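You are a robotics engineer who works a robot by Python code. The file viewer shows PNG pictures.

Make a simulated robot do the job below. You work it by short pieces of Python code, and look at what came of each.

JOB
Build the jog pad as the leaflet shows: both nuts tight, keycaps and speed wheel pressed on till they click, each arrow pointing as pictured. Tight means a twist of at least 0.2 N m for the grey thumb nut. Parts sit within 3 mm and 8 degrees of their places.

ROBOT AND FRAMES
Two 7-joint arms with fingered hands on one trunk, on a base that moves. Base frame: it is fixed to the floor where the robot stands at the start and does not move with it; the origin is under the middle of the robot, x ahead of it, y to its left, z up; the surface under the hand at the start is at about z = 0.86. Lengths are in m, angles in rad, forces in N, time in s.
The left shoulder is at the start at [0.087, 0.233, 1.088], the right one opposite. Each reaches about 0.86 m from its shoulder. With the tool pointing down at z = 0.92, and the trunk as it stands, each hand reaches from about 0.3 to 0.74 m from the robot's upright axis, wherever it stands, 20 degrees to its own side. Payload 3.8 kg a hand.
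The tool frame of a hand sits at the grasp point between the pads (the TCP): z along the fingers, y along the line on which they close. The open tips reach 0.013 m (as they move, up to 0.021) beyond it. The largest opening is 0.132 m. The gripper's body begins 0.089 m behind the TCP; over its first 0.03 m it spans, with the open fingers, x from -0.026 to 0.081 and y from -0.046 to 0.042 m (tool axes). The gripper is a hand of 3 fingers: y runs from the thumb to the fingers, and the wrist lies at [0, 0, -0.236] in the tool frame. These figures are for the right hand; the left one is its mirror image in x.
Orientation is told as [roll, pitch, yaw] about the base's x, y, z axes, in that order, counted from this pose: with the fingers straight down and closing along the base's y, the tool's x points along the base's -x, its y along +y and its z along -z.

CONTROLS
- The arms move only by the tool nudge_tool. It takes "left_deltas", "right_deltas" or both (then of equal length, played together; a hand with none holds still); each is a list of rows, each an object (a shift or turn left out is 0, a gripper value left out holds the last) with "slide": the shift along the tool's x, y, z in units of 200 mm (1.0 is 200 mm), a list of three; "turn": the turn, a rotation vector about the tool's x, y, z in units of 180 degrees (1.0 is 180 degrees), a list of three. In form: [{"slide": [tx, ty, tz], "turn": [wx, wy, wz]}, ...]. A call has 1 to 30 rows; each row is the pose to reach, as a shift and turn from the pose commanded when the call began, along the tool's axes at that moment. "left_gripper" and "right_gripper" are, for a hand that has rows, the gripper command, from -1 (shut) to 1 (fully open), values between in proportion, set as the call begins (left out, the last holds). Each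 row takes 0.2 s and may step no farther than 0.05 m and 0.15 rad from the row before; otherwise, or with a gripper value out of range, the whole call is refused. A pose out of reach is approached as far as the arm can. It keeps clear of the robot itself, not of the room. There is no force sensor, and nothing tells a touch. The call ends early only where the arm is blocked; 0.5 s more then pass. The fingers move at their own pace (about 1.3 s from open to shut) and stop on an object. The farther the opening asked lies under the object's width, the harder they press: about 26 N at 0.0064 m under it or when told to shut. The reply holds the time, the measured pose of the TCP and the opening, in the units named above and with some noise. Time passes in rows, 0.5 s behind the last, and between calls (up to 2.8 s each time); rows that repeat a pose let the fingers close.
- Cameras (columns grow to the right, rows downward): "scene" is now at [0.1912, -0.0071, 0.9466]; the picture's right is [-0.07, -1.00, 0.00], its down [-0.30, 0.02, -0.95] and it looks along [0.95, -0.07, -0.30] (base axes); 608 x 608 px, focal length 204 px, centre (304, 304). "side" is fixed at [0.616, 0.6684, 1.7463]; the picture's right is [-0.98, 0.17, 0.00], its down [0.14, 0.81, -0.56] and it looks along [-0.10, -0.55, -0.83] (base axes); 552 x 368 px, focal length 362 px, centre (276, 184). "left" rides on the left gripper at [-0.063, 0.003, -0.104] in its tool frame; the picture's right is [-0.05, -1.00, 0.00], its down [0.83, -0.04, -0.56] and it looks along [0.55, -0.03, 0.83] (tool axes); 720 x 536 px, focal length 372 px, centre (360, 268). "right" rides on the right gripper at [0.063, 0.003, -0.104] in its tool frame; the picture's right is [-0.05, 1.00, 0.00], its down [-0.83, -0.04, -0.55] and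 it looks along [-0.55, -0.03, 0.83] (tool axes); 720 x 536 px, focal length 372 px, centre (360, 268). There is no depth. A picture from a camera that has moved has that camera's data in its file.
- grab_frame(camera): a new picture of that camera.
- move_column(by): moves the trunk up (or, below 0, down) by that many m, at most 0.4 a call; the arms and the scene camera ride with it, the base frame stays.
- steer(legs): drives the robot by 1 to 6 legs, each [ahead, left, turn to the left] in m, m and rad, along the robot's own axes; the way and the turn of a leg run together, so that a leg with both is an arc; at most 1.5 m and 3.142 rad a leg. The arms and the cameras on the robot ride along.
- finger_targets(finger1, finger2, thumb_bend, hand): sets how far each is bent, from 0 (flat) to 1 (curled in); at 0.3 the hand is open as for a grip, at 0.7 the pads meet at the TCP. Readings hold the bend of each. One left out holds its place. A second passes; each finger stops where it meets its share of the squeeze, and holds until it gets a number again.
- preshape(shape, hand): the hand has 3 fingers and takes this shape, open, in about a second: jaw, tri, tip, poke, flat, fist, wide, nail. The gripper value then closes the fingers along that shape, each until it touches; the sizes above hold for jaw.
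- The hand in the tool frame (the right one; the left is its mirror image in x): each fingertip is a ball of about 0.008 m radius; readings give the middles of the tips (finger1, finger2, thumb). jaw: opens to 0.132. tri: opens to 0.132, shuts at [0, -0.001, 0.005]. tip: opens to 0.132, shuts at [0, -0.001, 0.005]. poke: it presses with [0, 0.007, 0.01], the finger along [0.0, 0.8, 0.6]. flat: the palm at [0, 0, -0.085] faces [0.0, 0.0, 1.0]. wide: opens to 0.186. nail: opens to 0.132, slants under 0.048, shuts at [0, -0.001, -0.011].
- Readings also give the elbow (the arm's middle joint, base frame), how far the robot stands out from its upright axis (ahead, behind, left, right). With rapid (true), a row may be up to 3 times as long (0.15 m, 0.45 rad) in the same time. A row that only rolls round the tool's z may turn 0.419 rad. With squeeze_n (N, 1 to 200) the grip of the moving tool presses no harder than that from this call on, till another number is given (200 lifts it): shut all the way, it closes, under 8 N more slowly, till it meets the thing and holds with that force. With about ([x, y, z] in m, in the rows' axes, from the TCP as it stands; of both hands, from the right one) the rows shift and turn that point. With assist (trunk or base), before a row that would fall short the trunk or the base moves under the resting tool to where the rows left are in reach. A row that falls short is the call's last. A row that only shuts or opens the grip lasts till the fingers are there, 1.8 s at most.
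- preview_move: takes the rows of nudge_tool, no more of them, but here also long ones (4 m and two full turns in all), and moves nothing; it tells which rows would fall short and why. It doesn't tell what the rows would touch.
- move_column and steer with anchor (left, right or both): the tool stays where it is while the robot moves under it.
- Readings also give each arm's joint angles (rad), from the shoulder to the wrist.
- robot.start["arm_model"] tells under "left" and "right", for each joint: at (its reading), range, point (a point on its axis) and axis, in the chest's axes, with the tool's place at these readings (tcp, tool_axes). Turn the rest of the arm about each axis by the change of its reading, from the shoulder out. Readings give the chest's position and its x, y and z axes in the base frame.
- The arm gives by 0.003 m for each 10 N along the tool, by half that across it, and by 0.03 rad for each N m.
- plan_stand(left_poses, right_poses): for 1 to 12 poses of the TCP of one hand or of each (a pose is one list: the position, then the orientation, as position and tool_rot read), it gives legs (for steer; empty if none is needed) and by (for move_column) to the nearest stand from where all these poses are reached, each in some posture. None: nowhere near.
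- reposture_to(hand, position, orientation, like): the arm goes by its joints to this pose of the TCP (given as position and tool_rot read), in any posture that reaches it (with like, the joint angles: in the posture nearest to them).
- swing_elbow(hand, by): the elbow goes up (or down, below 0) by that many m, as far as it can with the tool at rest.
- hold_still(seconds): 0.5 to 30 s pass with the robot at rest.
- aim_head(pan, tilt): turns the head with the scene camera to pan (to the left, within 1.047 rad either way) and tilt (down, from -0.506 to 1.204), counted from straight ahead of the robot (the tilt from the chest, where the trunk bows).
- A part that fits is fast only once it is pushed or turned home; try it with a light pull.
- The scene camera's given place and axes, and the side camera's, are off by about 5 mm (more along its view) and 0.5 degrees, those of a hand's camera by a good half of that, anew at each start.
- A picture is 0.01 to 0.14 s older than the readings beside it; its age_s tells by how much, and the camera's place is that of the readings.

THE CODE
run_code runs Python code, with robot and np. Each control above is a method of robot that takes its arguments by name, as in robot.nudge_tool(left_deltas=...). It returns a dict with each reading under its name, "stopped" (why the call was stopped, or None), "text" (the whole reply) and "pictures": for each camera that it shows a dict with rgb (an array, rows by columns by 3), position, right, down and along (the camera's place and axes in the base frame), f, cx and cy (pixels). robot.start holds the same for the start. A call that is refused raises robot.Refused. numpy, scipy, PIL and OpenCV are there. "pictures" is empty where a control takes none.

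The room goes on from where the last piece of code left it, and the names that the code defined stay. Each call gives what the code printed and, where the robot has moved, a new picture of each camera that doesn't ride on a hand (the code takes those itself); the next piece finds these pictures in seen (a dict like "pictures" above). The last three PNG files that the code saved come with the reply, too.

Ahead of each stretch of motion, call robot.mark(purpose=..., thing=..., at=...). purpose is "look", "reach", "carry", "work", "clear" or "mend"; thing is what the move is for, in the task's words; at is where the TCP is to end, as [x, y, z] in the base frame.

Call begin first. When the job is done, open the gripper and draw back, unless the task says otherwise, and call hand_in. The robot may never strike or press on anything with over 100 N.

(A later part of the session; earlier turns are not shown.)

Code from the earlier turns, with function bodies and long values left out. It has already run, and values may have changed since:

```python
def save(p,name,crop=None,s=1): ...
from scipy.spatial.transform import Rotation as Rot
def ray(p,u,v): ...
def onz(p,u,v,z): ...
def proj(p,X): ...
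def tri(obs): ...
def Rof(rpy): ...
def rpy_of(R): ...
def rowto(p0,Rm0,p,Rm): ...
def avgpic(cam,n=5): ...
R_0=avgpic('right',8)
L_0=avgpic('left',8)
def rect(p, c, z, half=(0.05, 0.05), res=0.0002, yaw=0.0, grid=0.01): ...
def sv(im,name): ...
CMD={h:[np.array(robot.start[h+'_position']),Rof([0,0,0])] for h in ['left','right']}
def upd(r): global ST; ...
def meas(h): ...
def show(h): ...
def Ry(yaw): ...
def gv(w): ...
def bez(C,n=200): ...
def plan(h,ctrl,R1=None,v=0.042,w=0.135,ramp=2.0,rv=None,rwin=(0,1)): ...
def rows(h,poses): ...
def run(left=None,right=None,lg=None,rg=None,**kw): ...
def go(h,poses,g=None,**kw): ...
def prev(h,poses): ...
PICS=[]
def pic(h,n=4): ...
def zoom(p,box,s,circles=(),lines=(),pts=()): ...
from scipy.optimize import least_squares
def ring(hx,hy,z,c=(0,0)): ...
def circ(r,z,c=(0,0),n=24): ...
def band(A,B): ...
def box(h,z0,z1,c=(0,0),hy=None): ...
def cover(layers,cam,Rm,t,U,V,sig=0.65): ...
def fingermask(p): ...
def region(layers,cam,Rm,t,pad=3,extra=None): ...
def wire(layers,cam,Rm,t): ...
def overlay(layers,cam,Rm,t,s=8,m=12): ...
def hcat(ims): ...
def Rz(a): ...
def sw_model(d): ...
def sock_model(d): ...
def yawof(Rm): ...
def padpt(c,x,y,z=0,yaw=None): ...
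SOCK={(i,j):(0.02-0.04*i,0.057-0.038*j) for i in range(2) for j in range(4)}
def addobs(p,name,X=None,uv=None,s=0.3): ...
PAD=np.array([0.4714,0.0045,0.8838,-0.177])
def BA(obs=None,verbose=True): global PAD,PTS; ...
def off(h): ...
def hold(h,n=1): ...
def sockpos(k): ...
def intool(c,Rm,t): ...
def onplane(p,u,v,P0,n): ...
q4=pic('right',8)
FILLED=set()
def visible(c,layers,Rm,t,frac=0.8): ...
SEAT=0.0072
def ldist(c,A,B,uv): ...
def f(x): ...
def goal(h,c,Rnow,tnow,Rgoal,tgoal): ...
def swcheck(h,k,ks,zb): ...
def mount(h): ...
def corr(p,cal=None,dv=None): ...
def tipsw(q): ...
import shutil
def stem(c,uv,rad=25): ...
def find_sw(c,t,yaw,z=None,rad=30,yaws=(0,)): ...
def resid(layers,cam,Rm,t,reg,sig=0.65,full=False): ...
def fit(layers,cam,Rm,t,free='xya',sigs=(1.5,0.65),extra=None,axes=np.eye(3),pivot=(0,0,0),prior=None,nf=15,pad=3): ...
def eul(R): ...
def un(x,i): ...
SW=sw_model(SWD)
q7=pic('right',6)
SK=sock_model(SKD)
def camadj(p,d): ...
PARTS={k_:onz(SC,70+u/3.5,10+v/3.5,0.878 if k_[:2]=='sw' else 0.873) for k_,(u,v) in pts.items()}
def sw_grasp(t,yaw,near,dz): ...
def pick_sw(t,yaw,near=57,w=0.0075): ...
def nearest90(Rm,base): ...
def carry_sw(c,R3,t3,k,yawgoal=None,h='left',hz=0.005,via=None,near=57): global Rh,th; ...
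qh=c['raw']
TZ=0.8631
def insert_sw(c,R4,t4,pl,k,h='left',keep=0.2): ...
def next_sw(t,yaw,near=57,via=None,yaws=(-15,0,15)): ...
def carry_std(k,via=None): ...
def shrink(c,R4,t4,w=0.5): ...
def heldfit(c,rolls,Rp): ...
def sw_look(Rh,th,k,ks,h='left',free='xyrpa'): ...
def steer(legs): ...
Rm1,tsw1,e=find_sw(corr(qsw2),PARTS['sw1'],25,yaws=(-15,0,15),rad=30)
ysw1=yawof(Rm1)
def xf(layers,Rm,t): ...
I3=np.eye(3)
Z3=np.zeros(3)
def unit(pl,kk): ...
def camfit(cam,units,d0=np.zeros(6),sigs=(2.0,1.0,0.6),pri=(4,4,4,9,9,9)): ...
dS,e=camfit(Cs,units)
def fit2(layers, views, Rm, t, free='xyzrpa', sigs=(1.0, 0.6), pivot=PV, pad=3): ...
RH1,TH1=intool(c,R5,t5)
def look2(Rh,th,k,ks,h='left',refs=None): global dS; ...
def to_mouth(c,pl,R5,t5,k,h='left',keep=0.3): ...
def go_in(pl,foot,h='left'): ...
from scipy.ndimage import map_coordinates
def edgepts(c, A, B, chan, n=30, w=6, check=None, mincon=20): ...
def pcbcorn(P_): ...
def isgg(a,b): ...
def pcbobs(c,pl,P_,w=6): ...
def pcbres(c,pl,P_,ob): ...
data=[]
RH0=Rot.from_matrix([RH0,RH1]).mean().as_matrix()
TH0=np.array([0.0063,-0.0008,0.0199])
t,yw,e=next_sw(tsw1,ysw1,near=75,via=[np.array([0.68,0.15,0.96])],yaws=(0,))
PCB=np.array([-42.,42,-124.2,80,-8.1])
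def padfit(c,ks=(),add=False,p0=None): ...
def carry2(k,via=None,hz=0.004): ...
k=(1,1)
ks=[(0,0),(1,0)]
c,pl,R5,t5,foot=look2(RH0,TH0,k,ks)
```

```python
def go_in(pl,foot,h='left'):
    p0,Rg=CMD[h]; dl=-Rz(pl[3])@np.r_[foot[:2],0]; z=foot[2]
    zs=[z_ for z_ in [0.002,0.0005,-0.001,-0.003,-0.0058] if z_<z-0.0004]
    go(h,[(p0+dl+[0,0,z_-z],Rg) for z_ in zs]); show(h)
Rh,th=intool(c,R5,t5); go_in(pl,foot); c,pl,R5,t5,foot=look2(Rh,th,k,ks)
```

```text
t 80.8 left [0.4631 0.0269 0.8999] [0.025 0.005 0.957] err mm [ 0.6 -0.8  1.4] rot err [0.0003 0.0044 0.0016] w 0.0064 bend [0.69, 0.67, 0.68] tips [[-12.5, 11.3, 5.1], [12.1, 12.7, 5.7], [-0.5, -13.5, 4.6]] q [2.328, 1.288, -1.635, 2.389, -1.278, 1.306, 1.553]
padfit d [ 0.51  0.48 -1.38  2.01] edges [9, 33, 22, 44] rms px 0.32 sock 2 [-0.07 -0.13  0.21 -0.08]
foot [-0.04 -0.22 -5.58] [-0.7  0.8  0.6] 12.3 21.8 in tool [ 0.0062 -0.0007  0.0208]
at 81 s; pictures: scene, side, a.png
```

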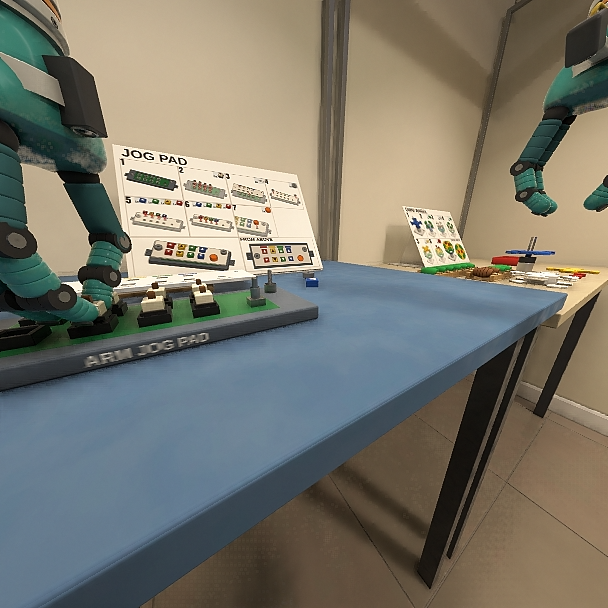

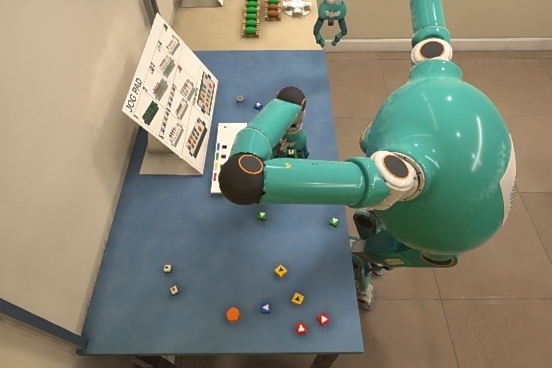

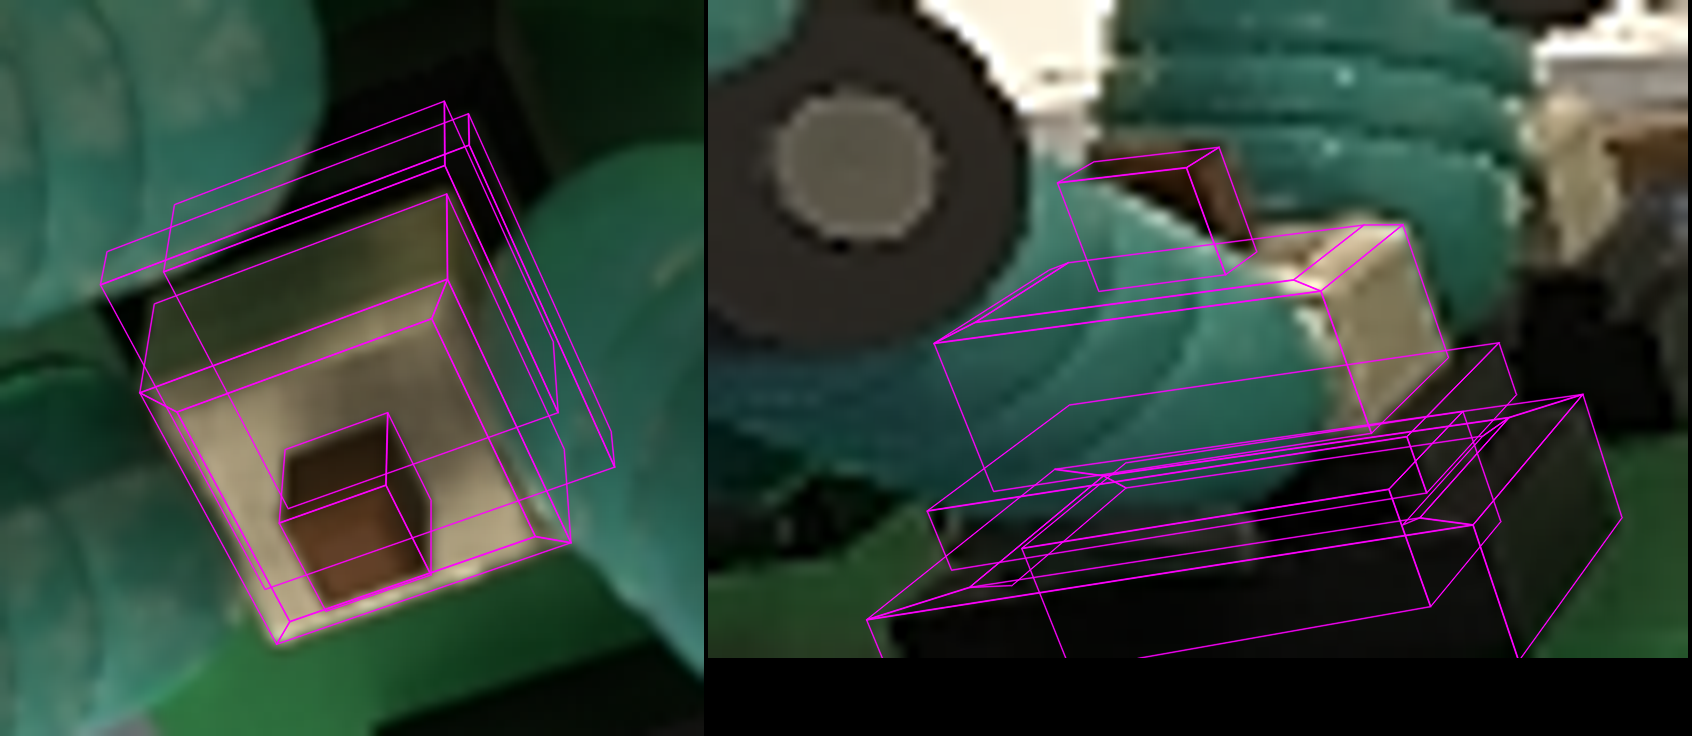

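```python
FILLED.add(k); TH0=np.array([0.0063,-0.0009,0.0203])
t,yw,e=next_sw(PARTS['sw3'],-5,near=-33,via=[np.array([0.66,0.18,0.96])]); qsw3=PICS[-1]
assert e<13
Rm4,tsw4,e4=find_sw(corr(qsw3),PARTS['sw4'],20,yaws=(-15,0,15),rad=30); ysw4=yawof(Rm4); print('sw4',tsw4,ysw4,e4)
c,R3,t3=pick_sw(t,yw,near=-33)
```

```text
t 85.7 left [0.8381 0.2809 0.91  ] [-0.001  0.004 -0.491] err mm [ 0.5 -0.4 -0.1] rot err [ 0.001   0.004  -0.0023] w 0.0244 bend [0.62, 0.62, 0.63] tips [[-12.1, 21.5, 5.3], [10.6, 21.7, 5.8], [0.4, -22.3, 4.9]] q [2.121, 1.744, -1.778, 1.279, -1.255, 1.484, -1.477]
[0.8287 0.2816 0.8631] -9.488086499905847 9.215970026959793
sw4 [0.8136 0.3451 0.8631] 41.14804032347351 8.386184936068185
t 88.4 left [0.8347 0.2788 0.8819] [ 0.001  0.002 -0.563] err mm [ 0.4 -0.6 -0.4] rot err [0.0019 0.0012 0.004 ] w 0.0079 bend [0.71, 0.67, 0.68] tips [[-12.0, 6.1, 2.6], [11.8, 12.3, 5.1], [0.1, -10.8, 2.4]] q [2.061, 1.744, -1.787, 1.318, -1.248, 1.408, -1.532]
[0.8295 0.2833 0.8631] [-2.1 -0.1 -6.4] 11.15853592299108 in tool [0.0061 0.0007 0.0192]
at 88 s; pictures: scene, side, b.png, a.png
```

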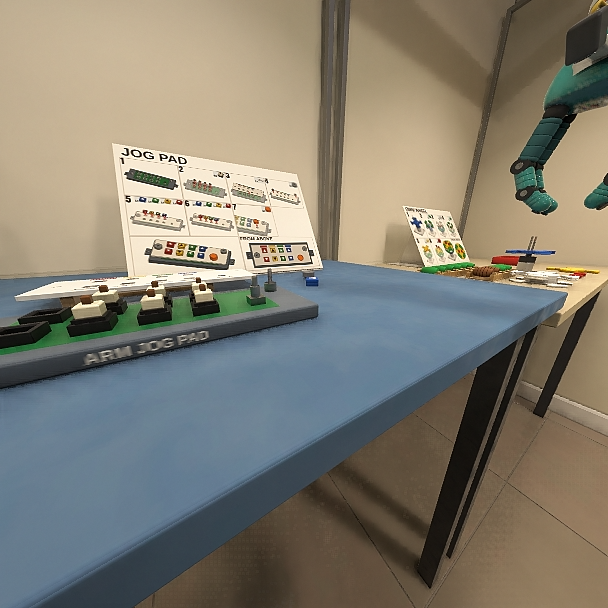

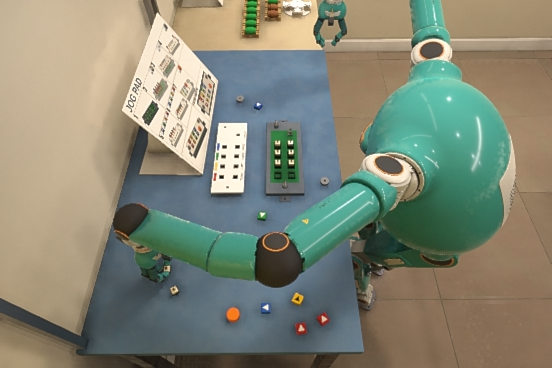

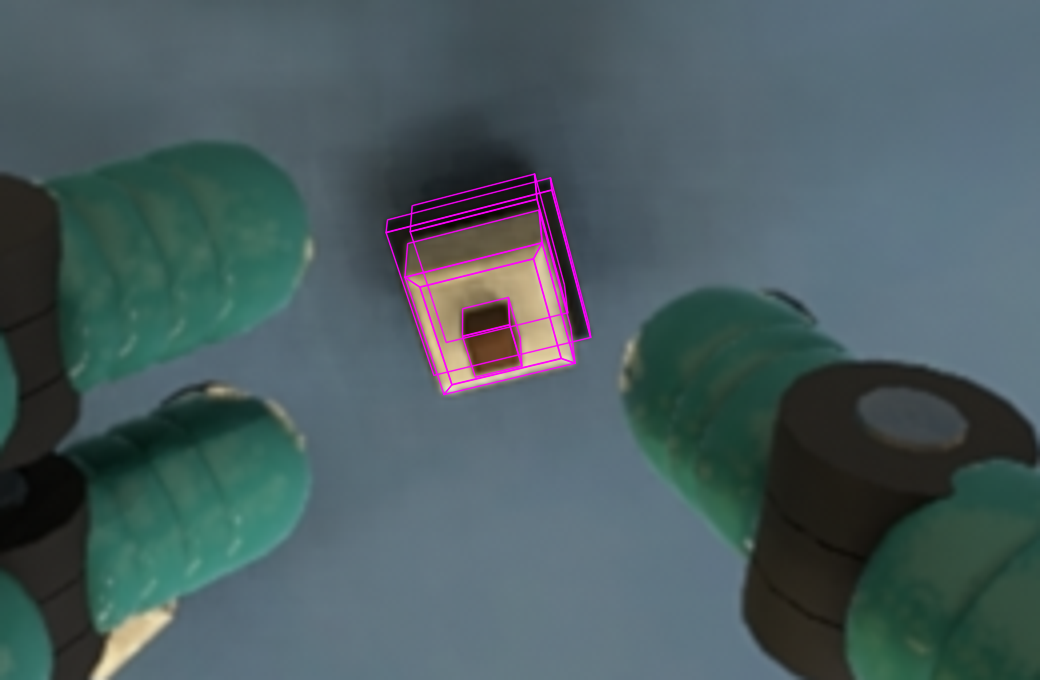

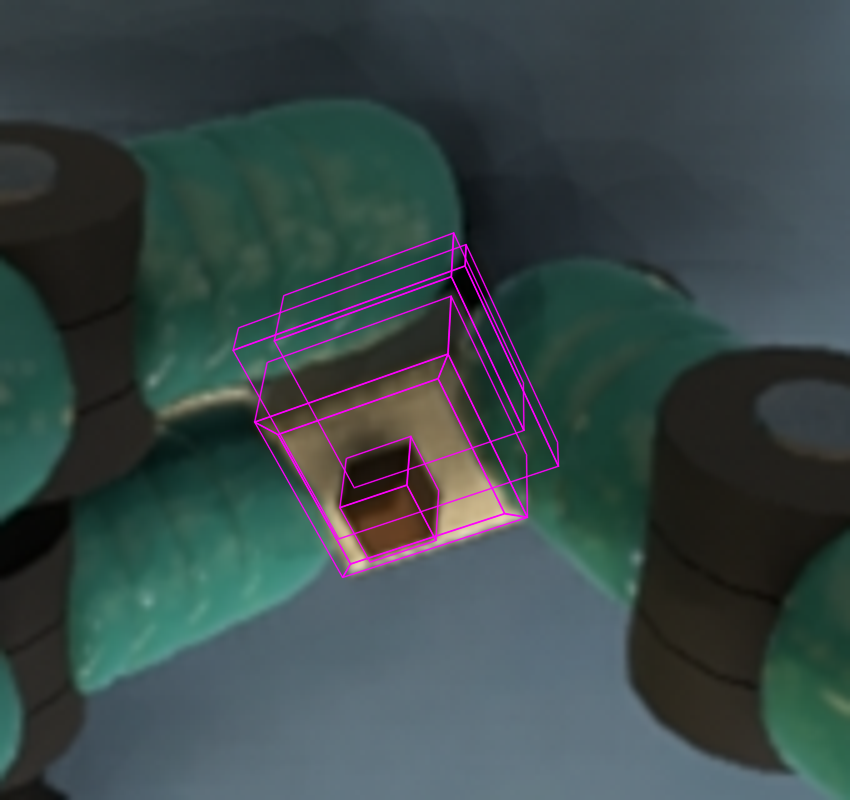

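```python
def carry2(k,via=None,hz=0.004,near=57,dpad=(0.0006,0,-0.0008)):
    c=corr(PICS[-1]); R3=c['R']@RH0; t3=c['tcp']+c['R']@TH0
    rel=yawof(R3)-np.degrees(rpy_of(CMD['left'][1])[2]); yg=PAD[3]+np.pi/2*round((np.radians(near+rel)-PAD[3])/(np.pi/2))
    pg,Rg=goal('left',c,R3,t3,Rz(yg),sockpos(k)+[0,0,hz]+dpad)
    robot.mark(purpose='carry',thing='switch',at=(pg-[0,0,hz+SEAT]).tolist()); p0=CMD['left'][0]
    ps=plan('left',[p0+[0,0,0.09]]+(via or [])+[pg+[0,0,0.10],pg],Rg,v=0.038,ramp=2.5,rwin=(0.05,0.93))
    tx=prev('left',ps); assert 'every row' in tx,tx
    go('left',ps); show('left')
k=(0,0); ks=[(1,0)]
carry2(k,via=[np.array([0.66,0.14,0.96])],near=-33)
c,pl,R5,t5,foot=look2(RH0,TH0,k,ks,refs=[(1,0),(1,1),(1,2),(1,3)]); save(c,'b.png')
```

```text
t 91.9 left [0.5105 0.0493 0.9098] [ 0.015  0.003 -0.614] err mm [-0.2 -0.2  1.7] rot err [-0.0049  0.0039  0.0014] w 0.0079 bend [0.7, 0.67, 0.68] tips [[-12.3, 10.5, 4.7], [11.8, 12.3, 5.1], [-0.6, -13.0, 4.3]] q [2.276, 1.428, -1.59, 2.346, -1.288, 1.398, -0.185]
padfit d [-0.33  0.06 -1.22  2.91] edges [0, 37, 11, 17] rms px 0.19 sock 0 []
foot [0.81 0.48 4.18] [ -0.2   0.  -89.2] 13.4 21.6 in tool [ 0.0067 -0.0006  0.0205]
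at 92 s; pictures: scene, side, a.png, b.png
```

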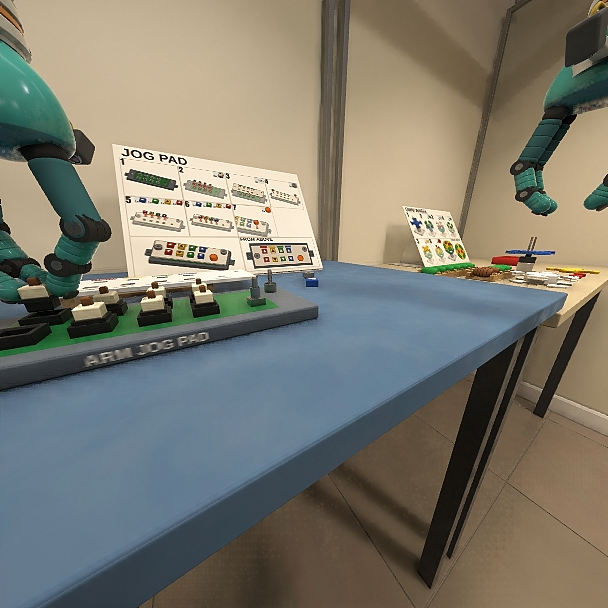

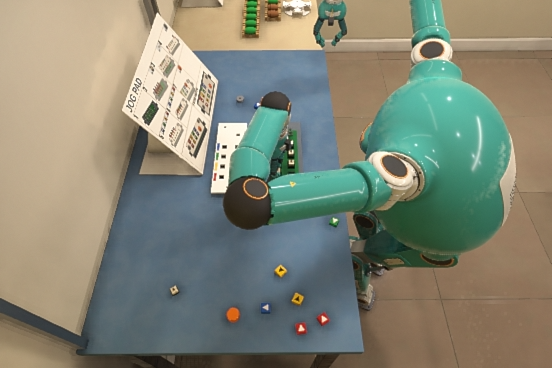

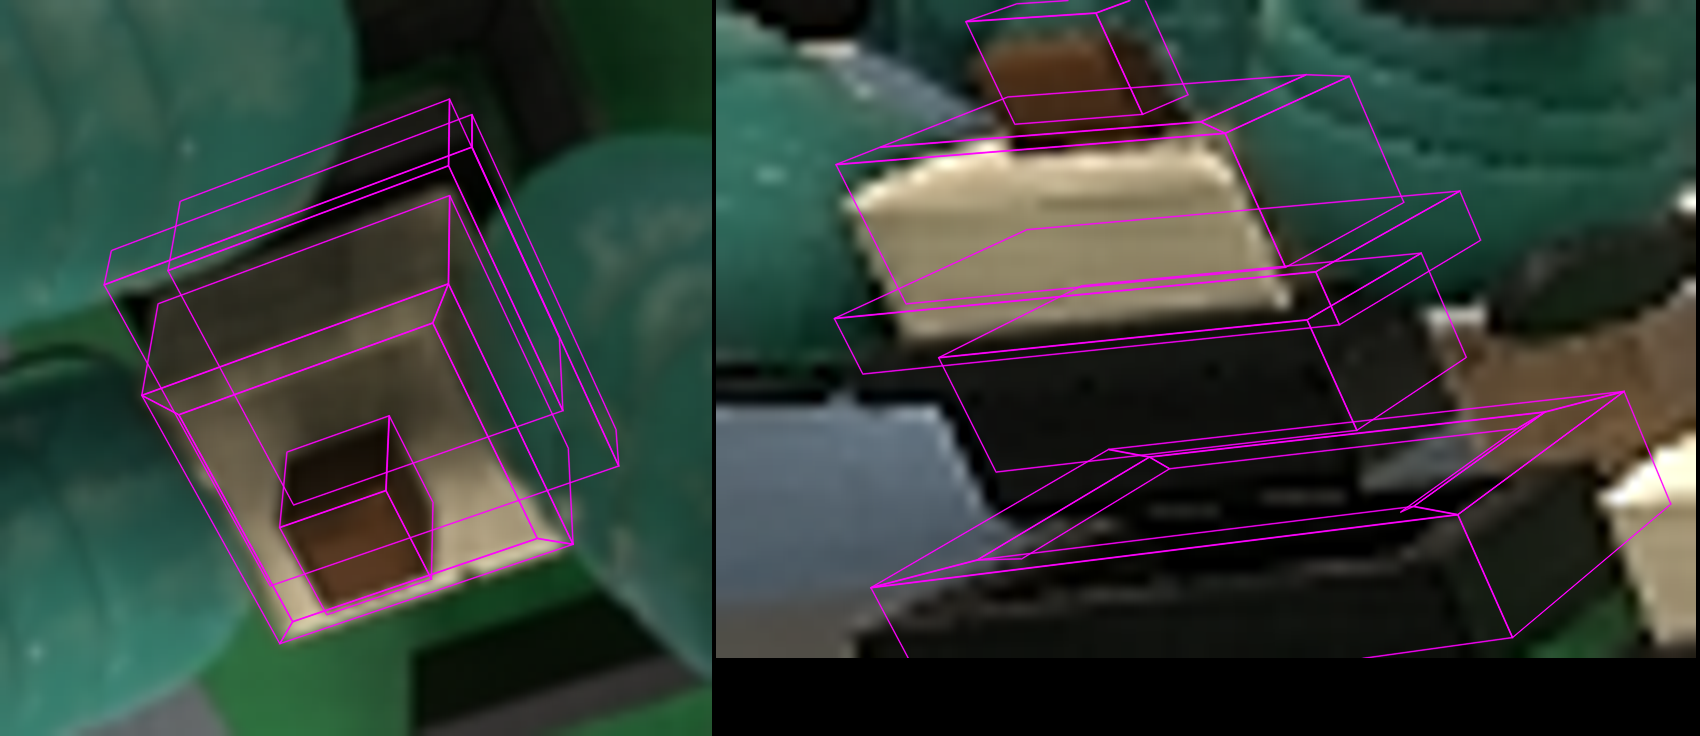

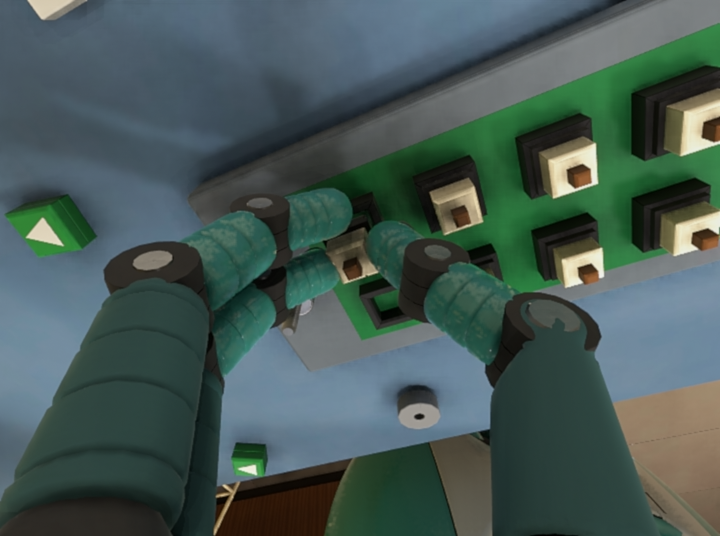

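```python
def scenecal(Cs,pl,refs,extra_units=()):
    global dS
    units=[unit(pl,kk) for kk in refs]+list(extra_units); Cs['fm']=fingermask(Cs)
    # coarse search over height and sideways place of the camera
    best=None
    for dz in np.arange(-4,4.1,1.0):
        for dy in np.arange(-3,3.1,1.5):
            d=dS+np.array([0,dy,dz,0,0,0]); cam=camadj(Cs,d)
            if best is None: regs=[region(L,camadj(Cs,dS),I3,Z3,pad=6) for L in units]
            e=sum(np.mean(resid(L,cam,I3,Z3,r,0.9)**2) for L,r in zip(units[:4],regs[:4]))
            if best is None or e<best[0]: best=(e,d)
    dS,e0=camfit(Cs,units,d0=best[1],sigs=(1.0,0.6)); return camadj(Cs,dS),e0
def look2(Rh,th,k,ks,h='left',refs=None):
    q=pic(h,6); c=corr(q); pl=padfit(c,ks); tn=padpt(pl[:3],*SOCK[k],0,pl[3]); Rp=Rz(pl[3])
    Cs=avgpic('scene',8); refs=refs or [kk for kk in [(1,1),(1,2),(1,3),(1,0)] if kk!=k]
    cs,e0=scenecal(Cs,pl,refs)
    R5,t5,e=fit2(SW,[(c,[],1),(cs,xf(SK,Rp,tn),1)],c['R']@Rh,c['tcp']+c['R']@th)
    print('foot',(Rp.T@(t5-tn)*1e3).round(2),eul(Rp.T@R5),round(e,1),round(e0,1),dS.round(1),'in tool',intool(c,R5,t5)[1])
    u,v=proj(cs,tn+[0,0,0.008])
    sv(hcat([overlay(SW,c,R5,t5),zoom(cs,(u-40,v-30,u+40,v+28),12,lines=wire(SW,cs,R5,t5)+wire(SK[1:],cs,Rp,tn))]),'a.png')
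    return c,pl,R5,t5,Rp.T@(t5-tn)
c,pl,R5,t5,foot=look2(RH0,TH0,k,ks)
```

```text
padfit d [-0.33  0.06 -1.22  2.88] edges [0, 37, 11, 17] rms px 0.19 sock 0 []
foot [0.82 0.48 4.17] [ -0.2   0.  -89.2] 13.3 21.7 [  5.2 -12.3   6.   22.6  58.6  36.9] in tool [ 0.0067 -0.0006  0.0205]
at 92 s; pictures: a.png
```

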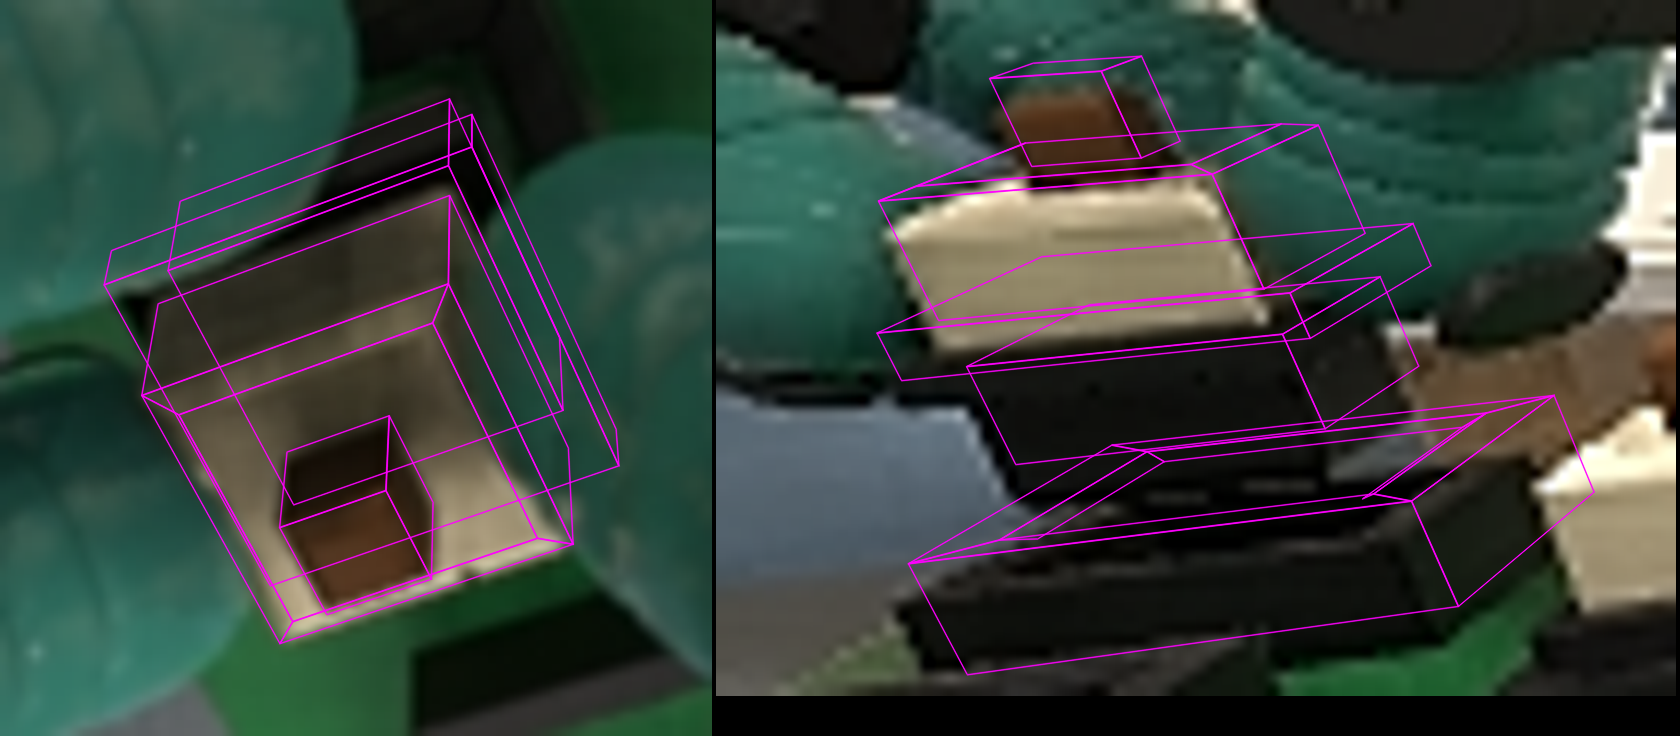

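```python
DS0=np.array([2.05,-6.15,-4.28,8.33,-0.24,10.98])
def camfit(cam,units,d0,sigs=(1.5,0.6),pri=(2,2,2,2,2,2),wt=150):
    d=d0.copy(); cam['fm']=fingermask(cam)
    for sig in sigs:
        regs=[region(L,camadj(cam,d),I3,Z3,pad=int(2+1.5*sig)) for L in units]
        def f(x):
            r=np.concatenate([resid(L,camadj(cam,d+x),I3,Z3,r,sig) for L,r in zip(units,regs) if len(r[0])>100])
            return np.r_[r/(1+(r/20)**2)**0.25,(d+x-d0)/np.array(pri)*wt]
        s=least_squares(f,np.zeros(6),max_nfev=10,xtol=1e-3,x_scale=np.array([1,1,1,3,3,3.])); d=d+s.x
    return d,float(np.sqrt(np.mean(s.fun**2)))
def scenecal(Cs,pl,refs):
    global dS
    dS,e0=camfit(Cs,[unit(pl,kk) for kk in refs],DS0); return camadj(Cs,dS),e0
c,pl,R5,t5,foot=look2(RH0,TH0,k,ks,refs=[(0,0),(1,0),(1,1),(1,2),(1,3)])
```

```text
padfit d [-0.33  0.05 -1.22  2.88] edges [0, 37, 11, 17] rms px 0.18 sock 0 []
foot [ 1.32 -0.11  4.84] [  0.   -1.  -88.4] 11.4 13.8 [ 1.4 -6.1 -5.5  8.2 -0.3 10.9] in tool [ 0.006  -0.0009  0.0199]
at 92 s; pictures: a.png
```

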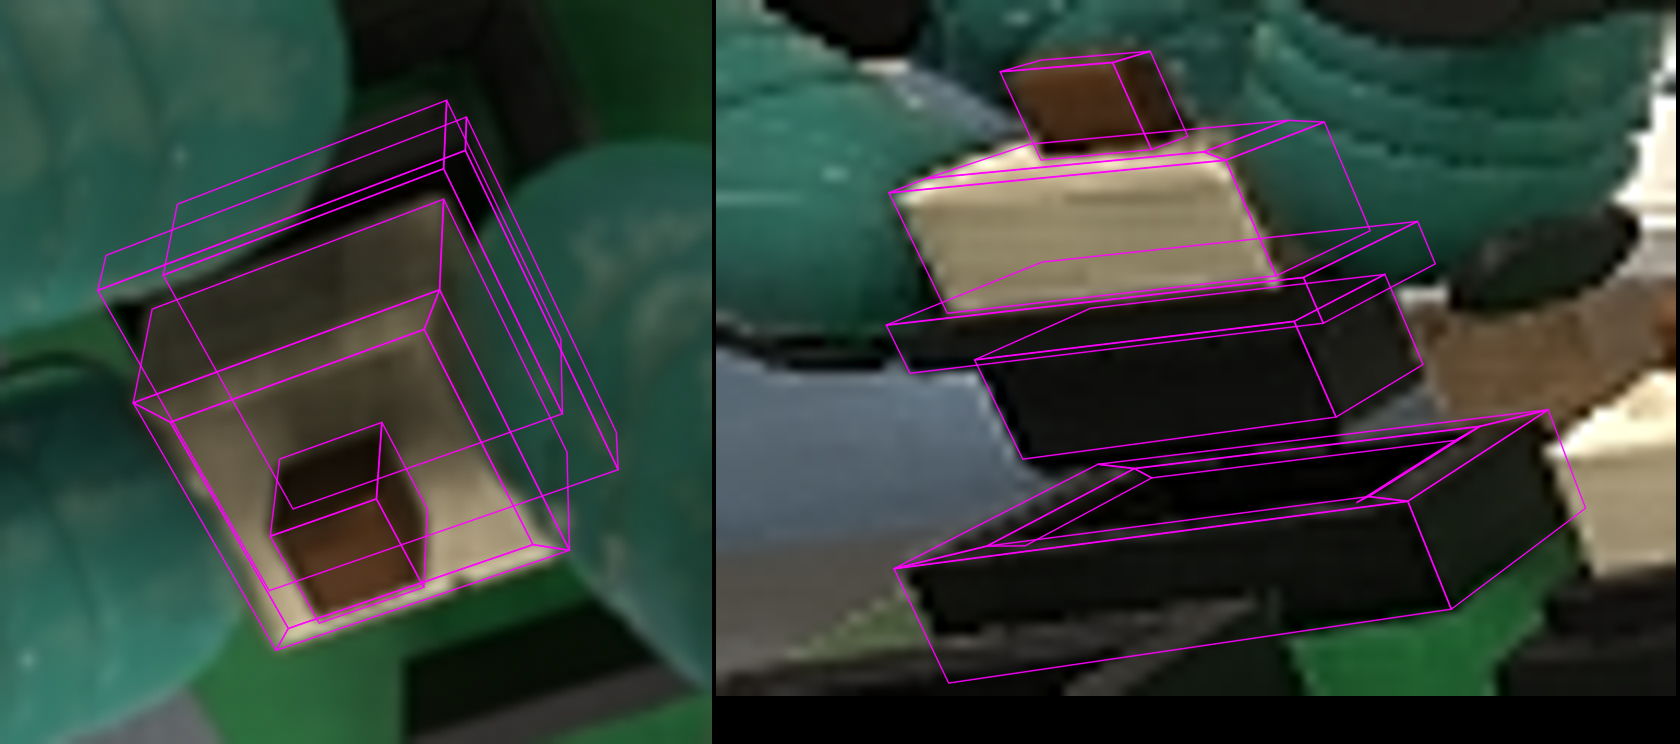

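```python
refs=[(0,0),(1,0),(1,1),(1,2),(1,3)]
Rh,th=intool(c,R5,t5); to_mouth(c,pl,R5,t5,k,keep=0.6)
c,pl,R5,t5,foot=look2(Rh,th,k,ks,refs=refs)
if np.abs(foot[:2]).max()<0.0008:
    Rh,th=intool(c,R5,t5); go_in(pl,foot); c,pl,R5,t5,foot=look2(Rh,th,k,ks,refs=refs[1:])
```

```text
padfit d [-0.47  0.33 -1.    1.2 ] edges [0, 36, 12, 18] rms px 0.4 sock 0 []
foot [0.18 0.13 1.12] [ -0.2  -0.  -88.8] 10.9 13.7 [ 1.3 -5.9 -5.2  8.1 -0.3 10.9] in tool [ 0.0061 -0.0006  0.0198]
t 93.9 left [0.509  0.0494 0.8988] [ 0.026  0.004 -0.624] err mm [-0.1 -0.1  1.1] rot err [-0.0023 -0.0008  0.0023] w 0.0085 bend [0.68, 0.67, 0.68] tips [[-12.1, 10.5, 5.0], [11.8, 12.3, 5.1], [-0.6, -13.2, 4.2]] q [2.253, 1.412, -1.599, 2.354, -1.319, 1.386, -0.173]
padfit d [-0.9   0.32 -0.79  1.9 ] edges [0, 33, 13, 18] rms px 0.59 sock 0 []
foot [ 0.4  -0.29 -6.14] [ -0.4   0.1 -90.4] 11.2 13.4 [ 0.9 -5.9 -5.   8.1  0.2 11.2] in tool [ 0.006  -0.0009  0.02  ]
at 94 s; pictures: scene, side, a.png
```

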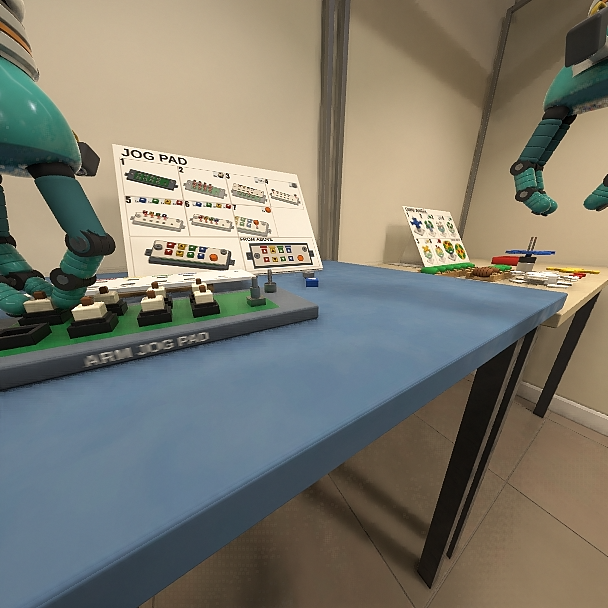

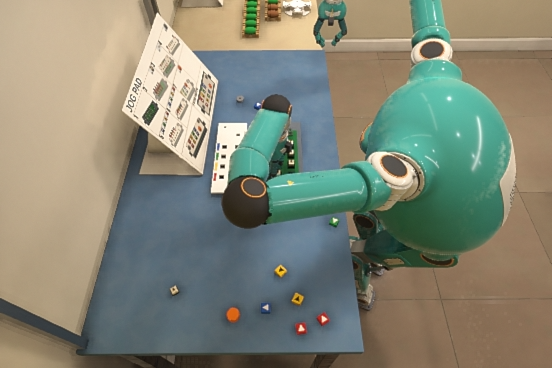

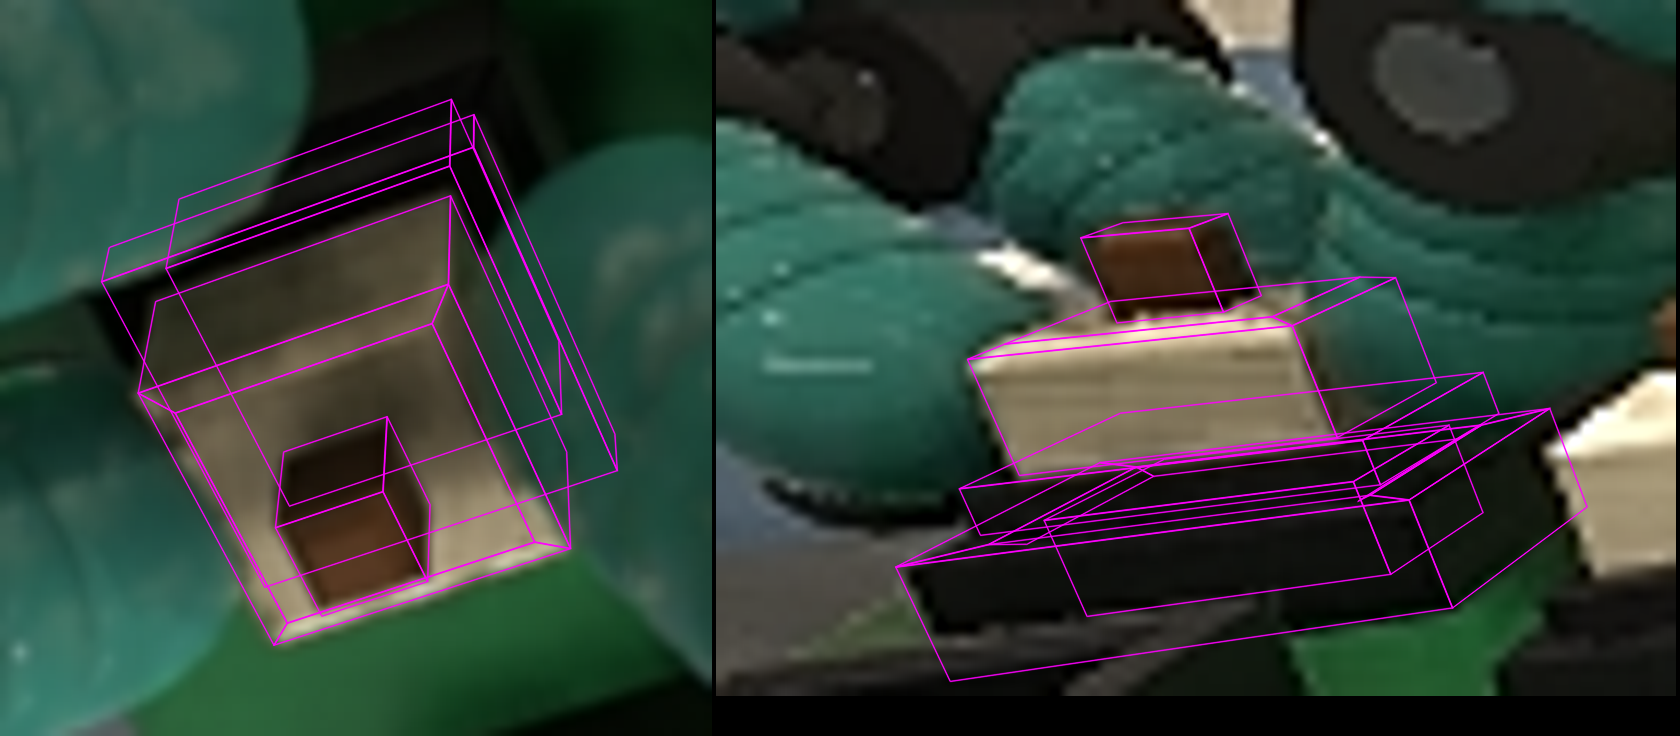

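```python
FILLED.add(k); TH0=np.array([0.0062,-0.0009,0.0201])
def next_sw(t,yaw,near=57,via=None,yaws=(-15,0,15),w=0.0245):
    T,Rl=sw_grasp(t,yaw,near,0.047); p0=CMD['left'][0]
    lp=hold('left',2)+plan('left',[p0+[0,0,0.11]]+(via or [])+[T+[0,0,0.06],T],Rl,rwin=(0.15,0.95))
    robot.mark(purpose='reach',thing='switch',at=(T-[0,0,0.0278]).tolist())
    go('left',lp,gv(w)); show('left')
    q=pic('left',6); c=corr(q)
    Rm,t,e=find_sw(c,t,yaw,yaws=yaws,rad=45); print(t,yawof(Rm),e)
    sv(zoom(c,(240,150,500,320),4,[],wire(SW,c,Rm,t)),'b.png')
    return t,yawof(Rm),e
t,yw,e=next_sw(np.array([0.814,0.341,TZ]),20,near=-10,via=[np.array([0.66,0.18,0.96])])
assert e<13
c,R3,t3=pick_sw(t,yw,near=-10)
```

```text
t 98.3 left [0.8195 0.3435 0.9103] [ 0.     0.003 -0.051] err mm [-0.5  1.6  0.2] rot err [0.0002 0.003  0.0014] w 0.0234 bend [0.63, 0.62, 0.63] tips [[-11.8, 19.4, 4.7], [12.1, 19.6, 6.3], [0.2, -20.8, 4.0]] q [1.95, 1.894, -1.614, 1.346, -1.272, 1.496, -1.119]
[0.8143 0.3388 0.8631] 21.64248791173939 8.974507612271866
t 101.0 left [0.8201 0.3404 0.8824] [ 0.     0.002 -0.022] err mm [-0.1  0.5  0.1] rot err [0.     0.002  0.0017] w 0.0086 bend [0.72, 0.67, 0.68] tips [[-12.1, 5.3, 2.5], [12.2, 13.0, 5.9], [-0.3, -9.8, 1.9]] q [1.895, 1.881, -1.641, 1.365, -1.257, 1.41, -1.084]
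[0.8141 0.3402 0.8631] [-4.1 -1.1 24.9] 10.891016579770689 in tool [0.0061 0.0002 0.0192]
at 101 s; pictures: scene, side, b.png, a.png
```

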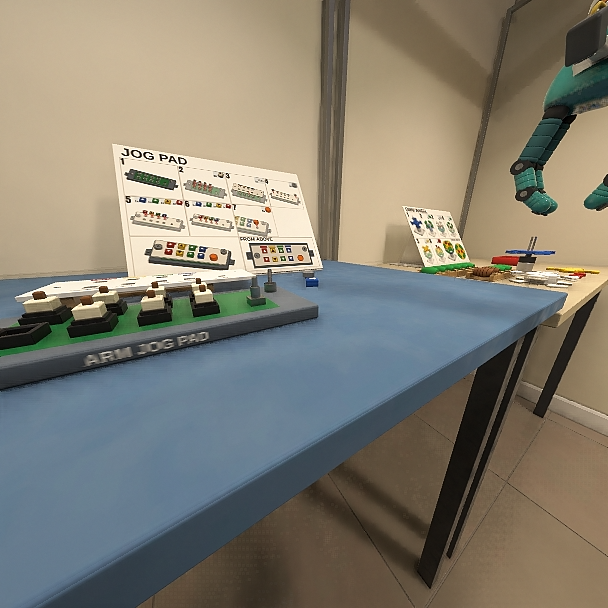

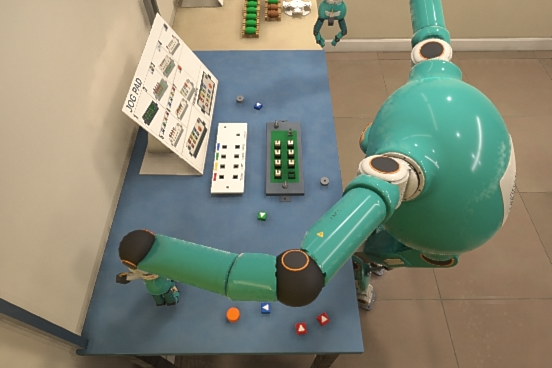

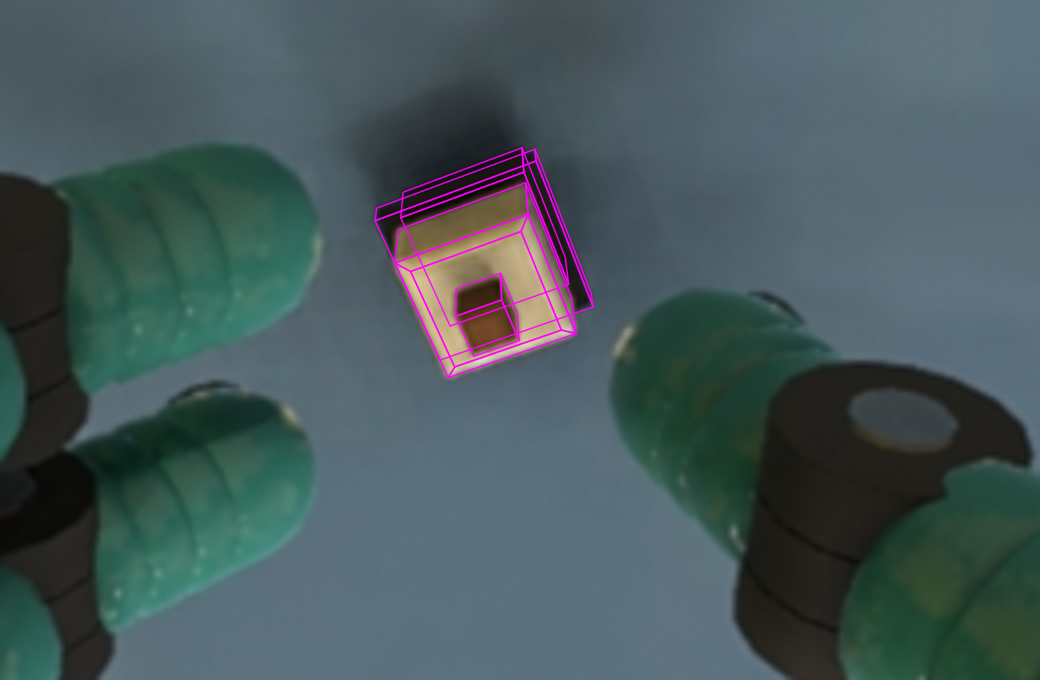

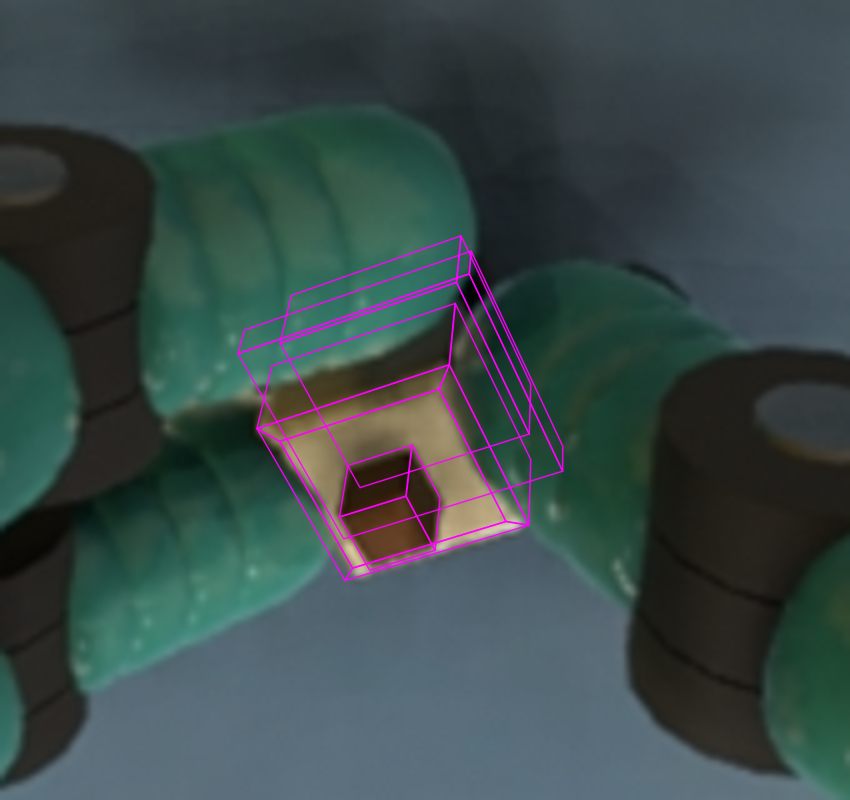

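```python
k=(1,0); ks=[]; refs=[(1,0),(1,1),(1,2),(1,3)]
carry2(k,via=[np.array([0.63,0.15,0.96])],near=57)
c,pl,R5,t5,foot=look2(RH0,TH0,k,ks,refs=refs); save(c,'b.png',None,1.5); qlast=PICS[-1]
```

```text
t 104.7 left [0.4683 0.0631 0.9088] [0.025 0.008 0.955] err mm [-0.7 -1.9  0.9] rot err [-0.0022  0.0062 -0.0004] w 0.0079 bend [0.71, 0.67, 0.68] tips [[-11.8, 7.1, 3.4], [12.1, 12.1, 4.7], [-0.3, -12.1, 3.8]] q [2.189, 1.433, -1.431, 2.473, -1.255, 1.417, 1.52]
padfit d [ 1.99  0.75 -1.03  1.49] edges [7, 25, 9, 45] rms px 0.29 sock 0 []
foot [-0.78 -2.08  4.02] [-0.1 -3.2  1.6] 11.2 13.3 [ 3.3 -5.5 -5.2  8.   0.3 11.2] in tool [ 0.0071 -0.0017  0.0203]
at 105 s; pictures: scene, side, a.png, b.png
```

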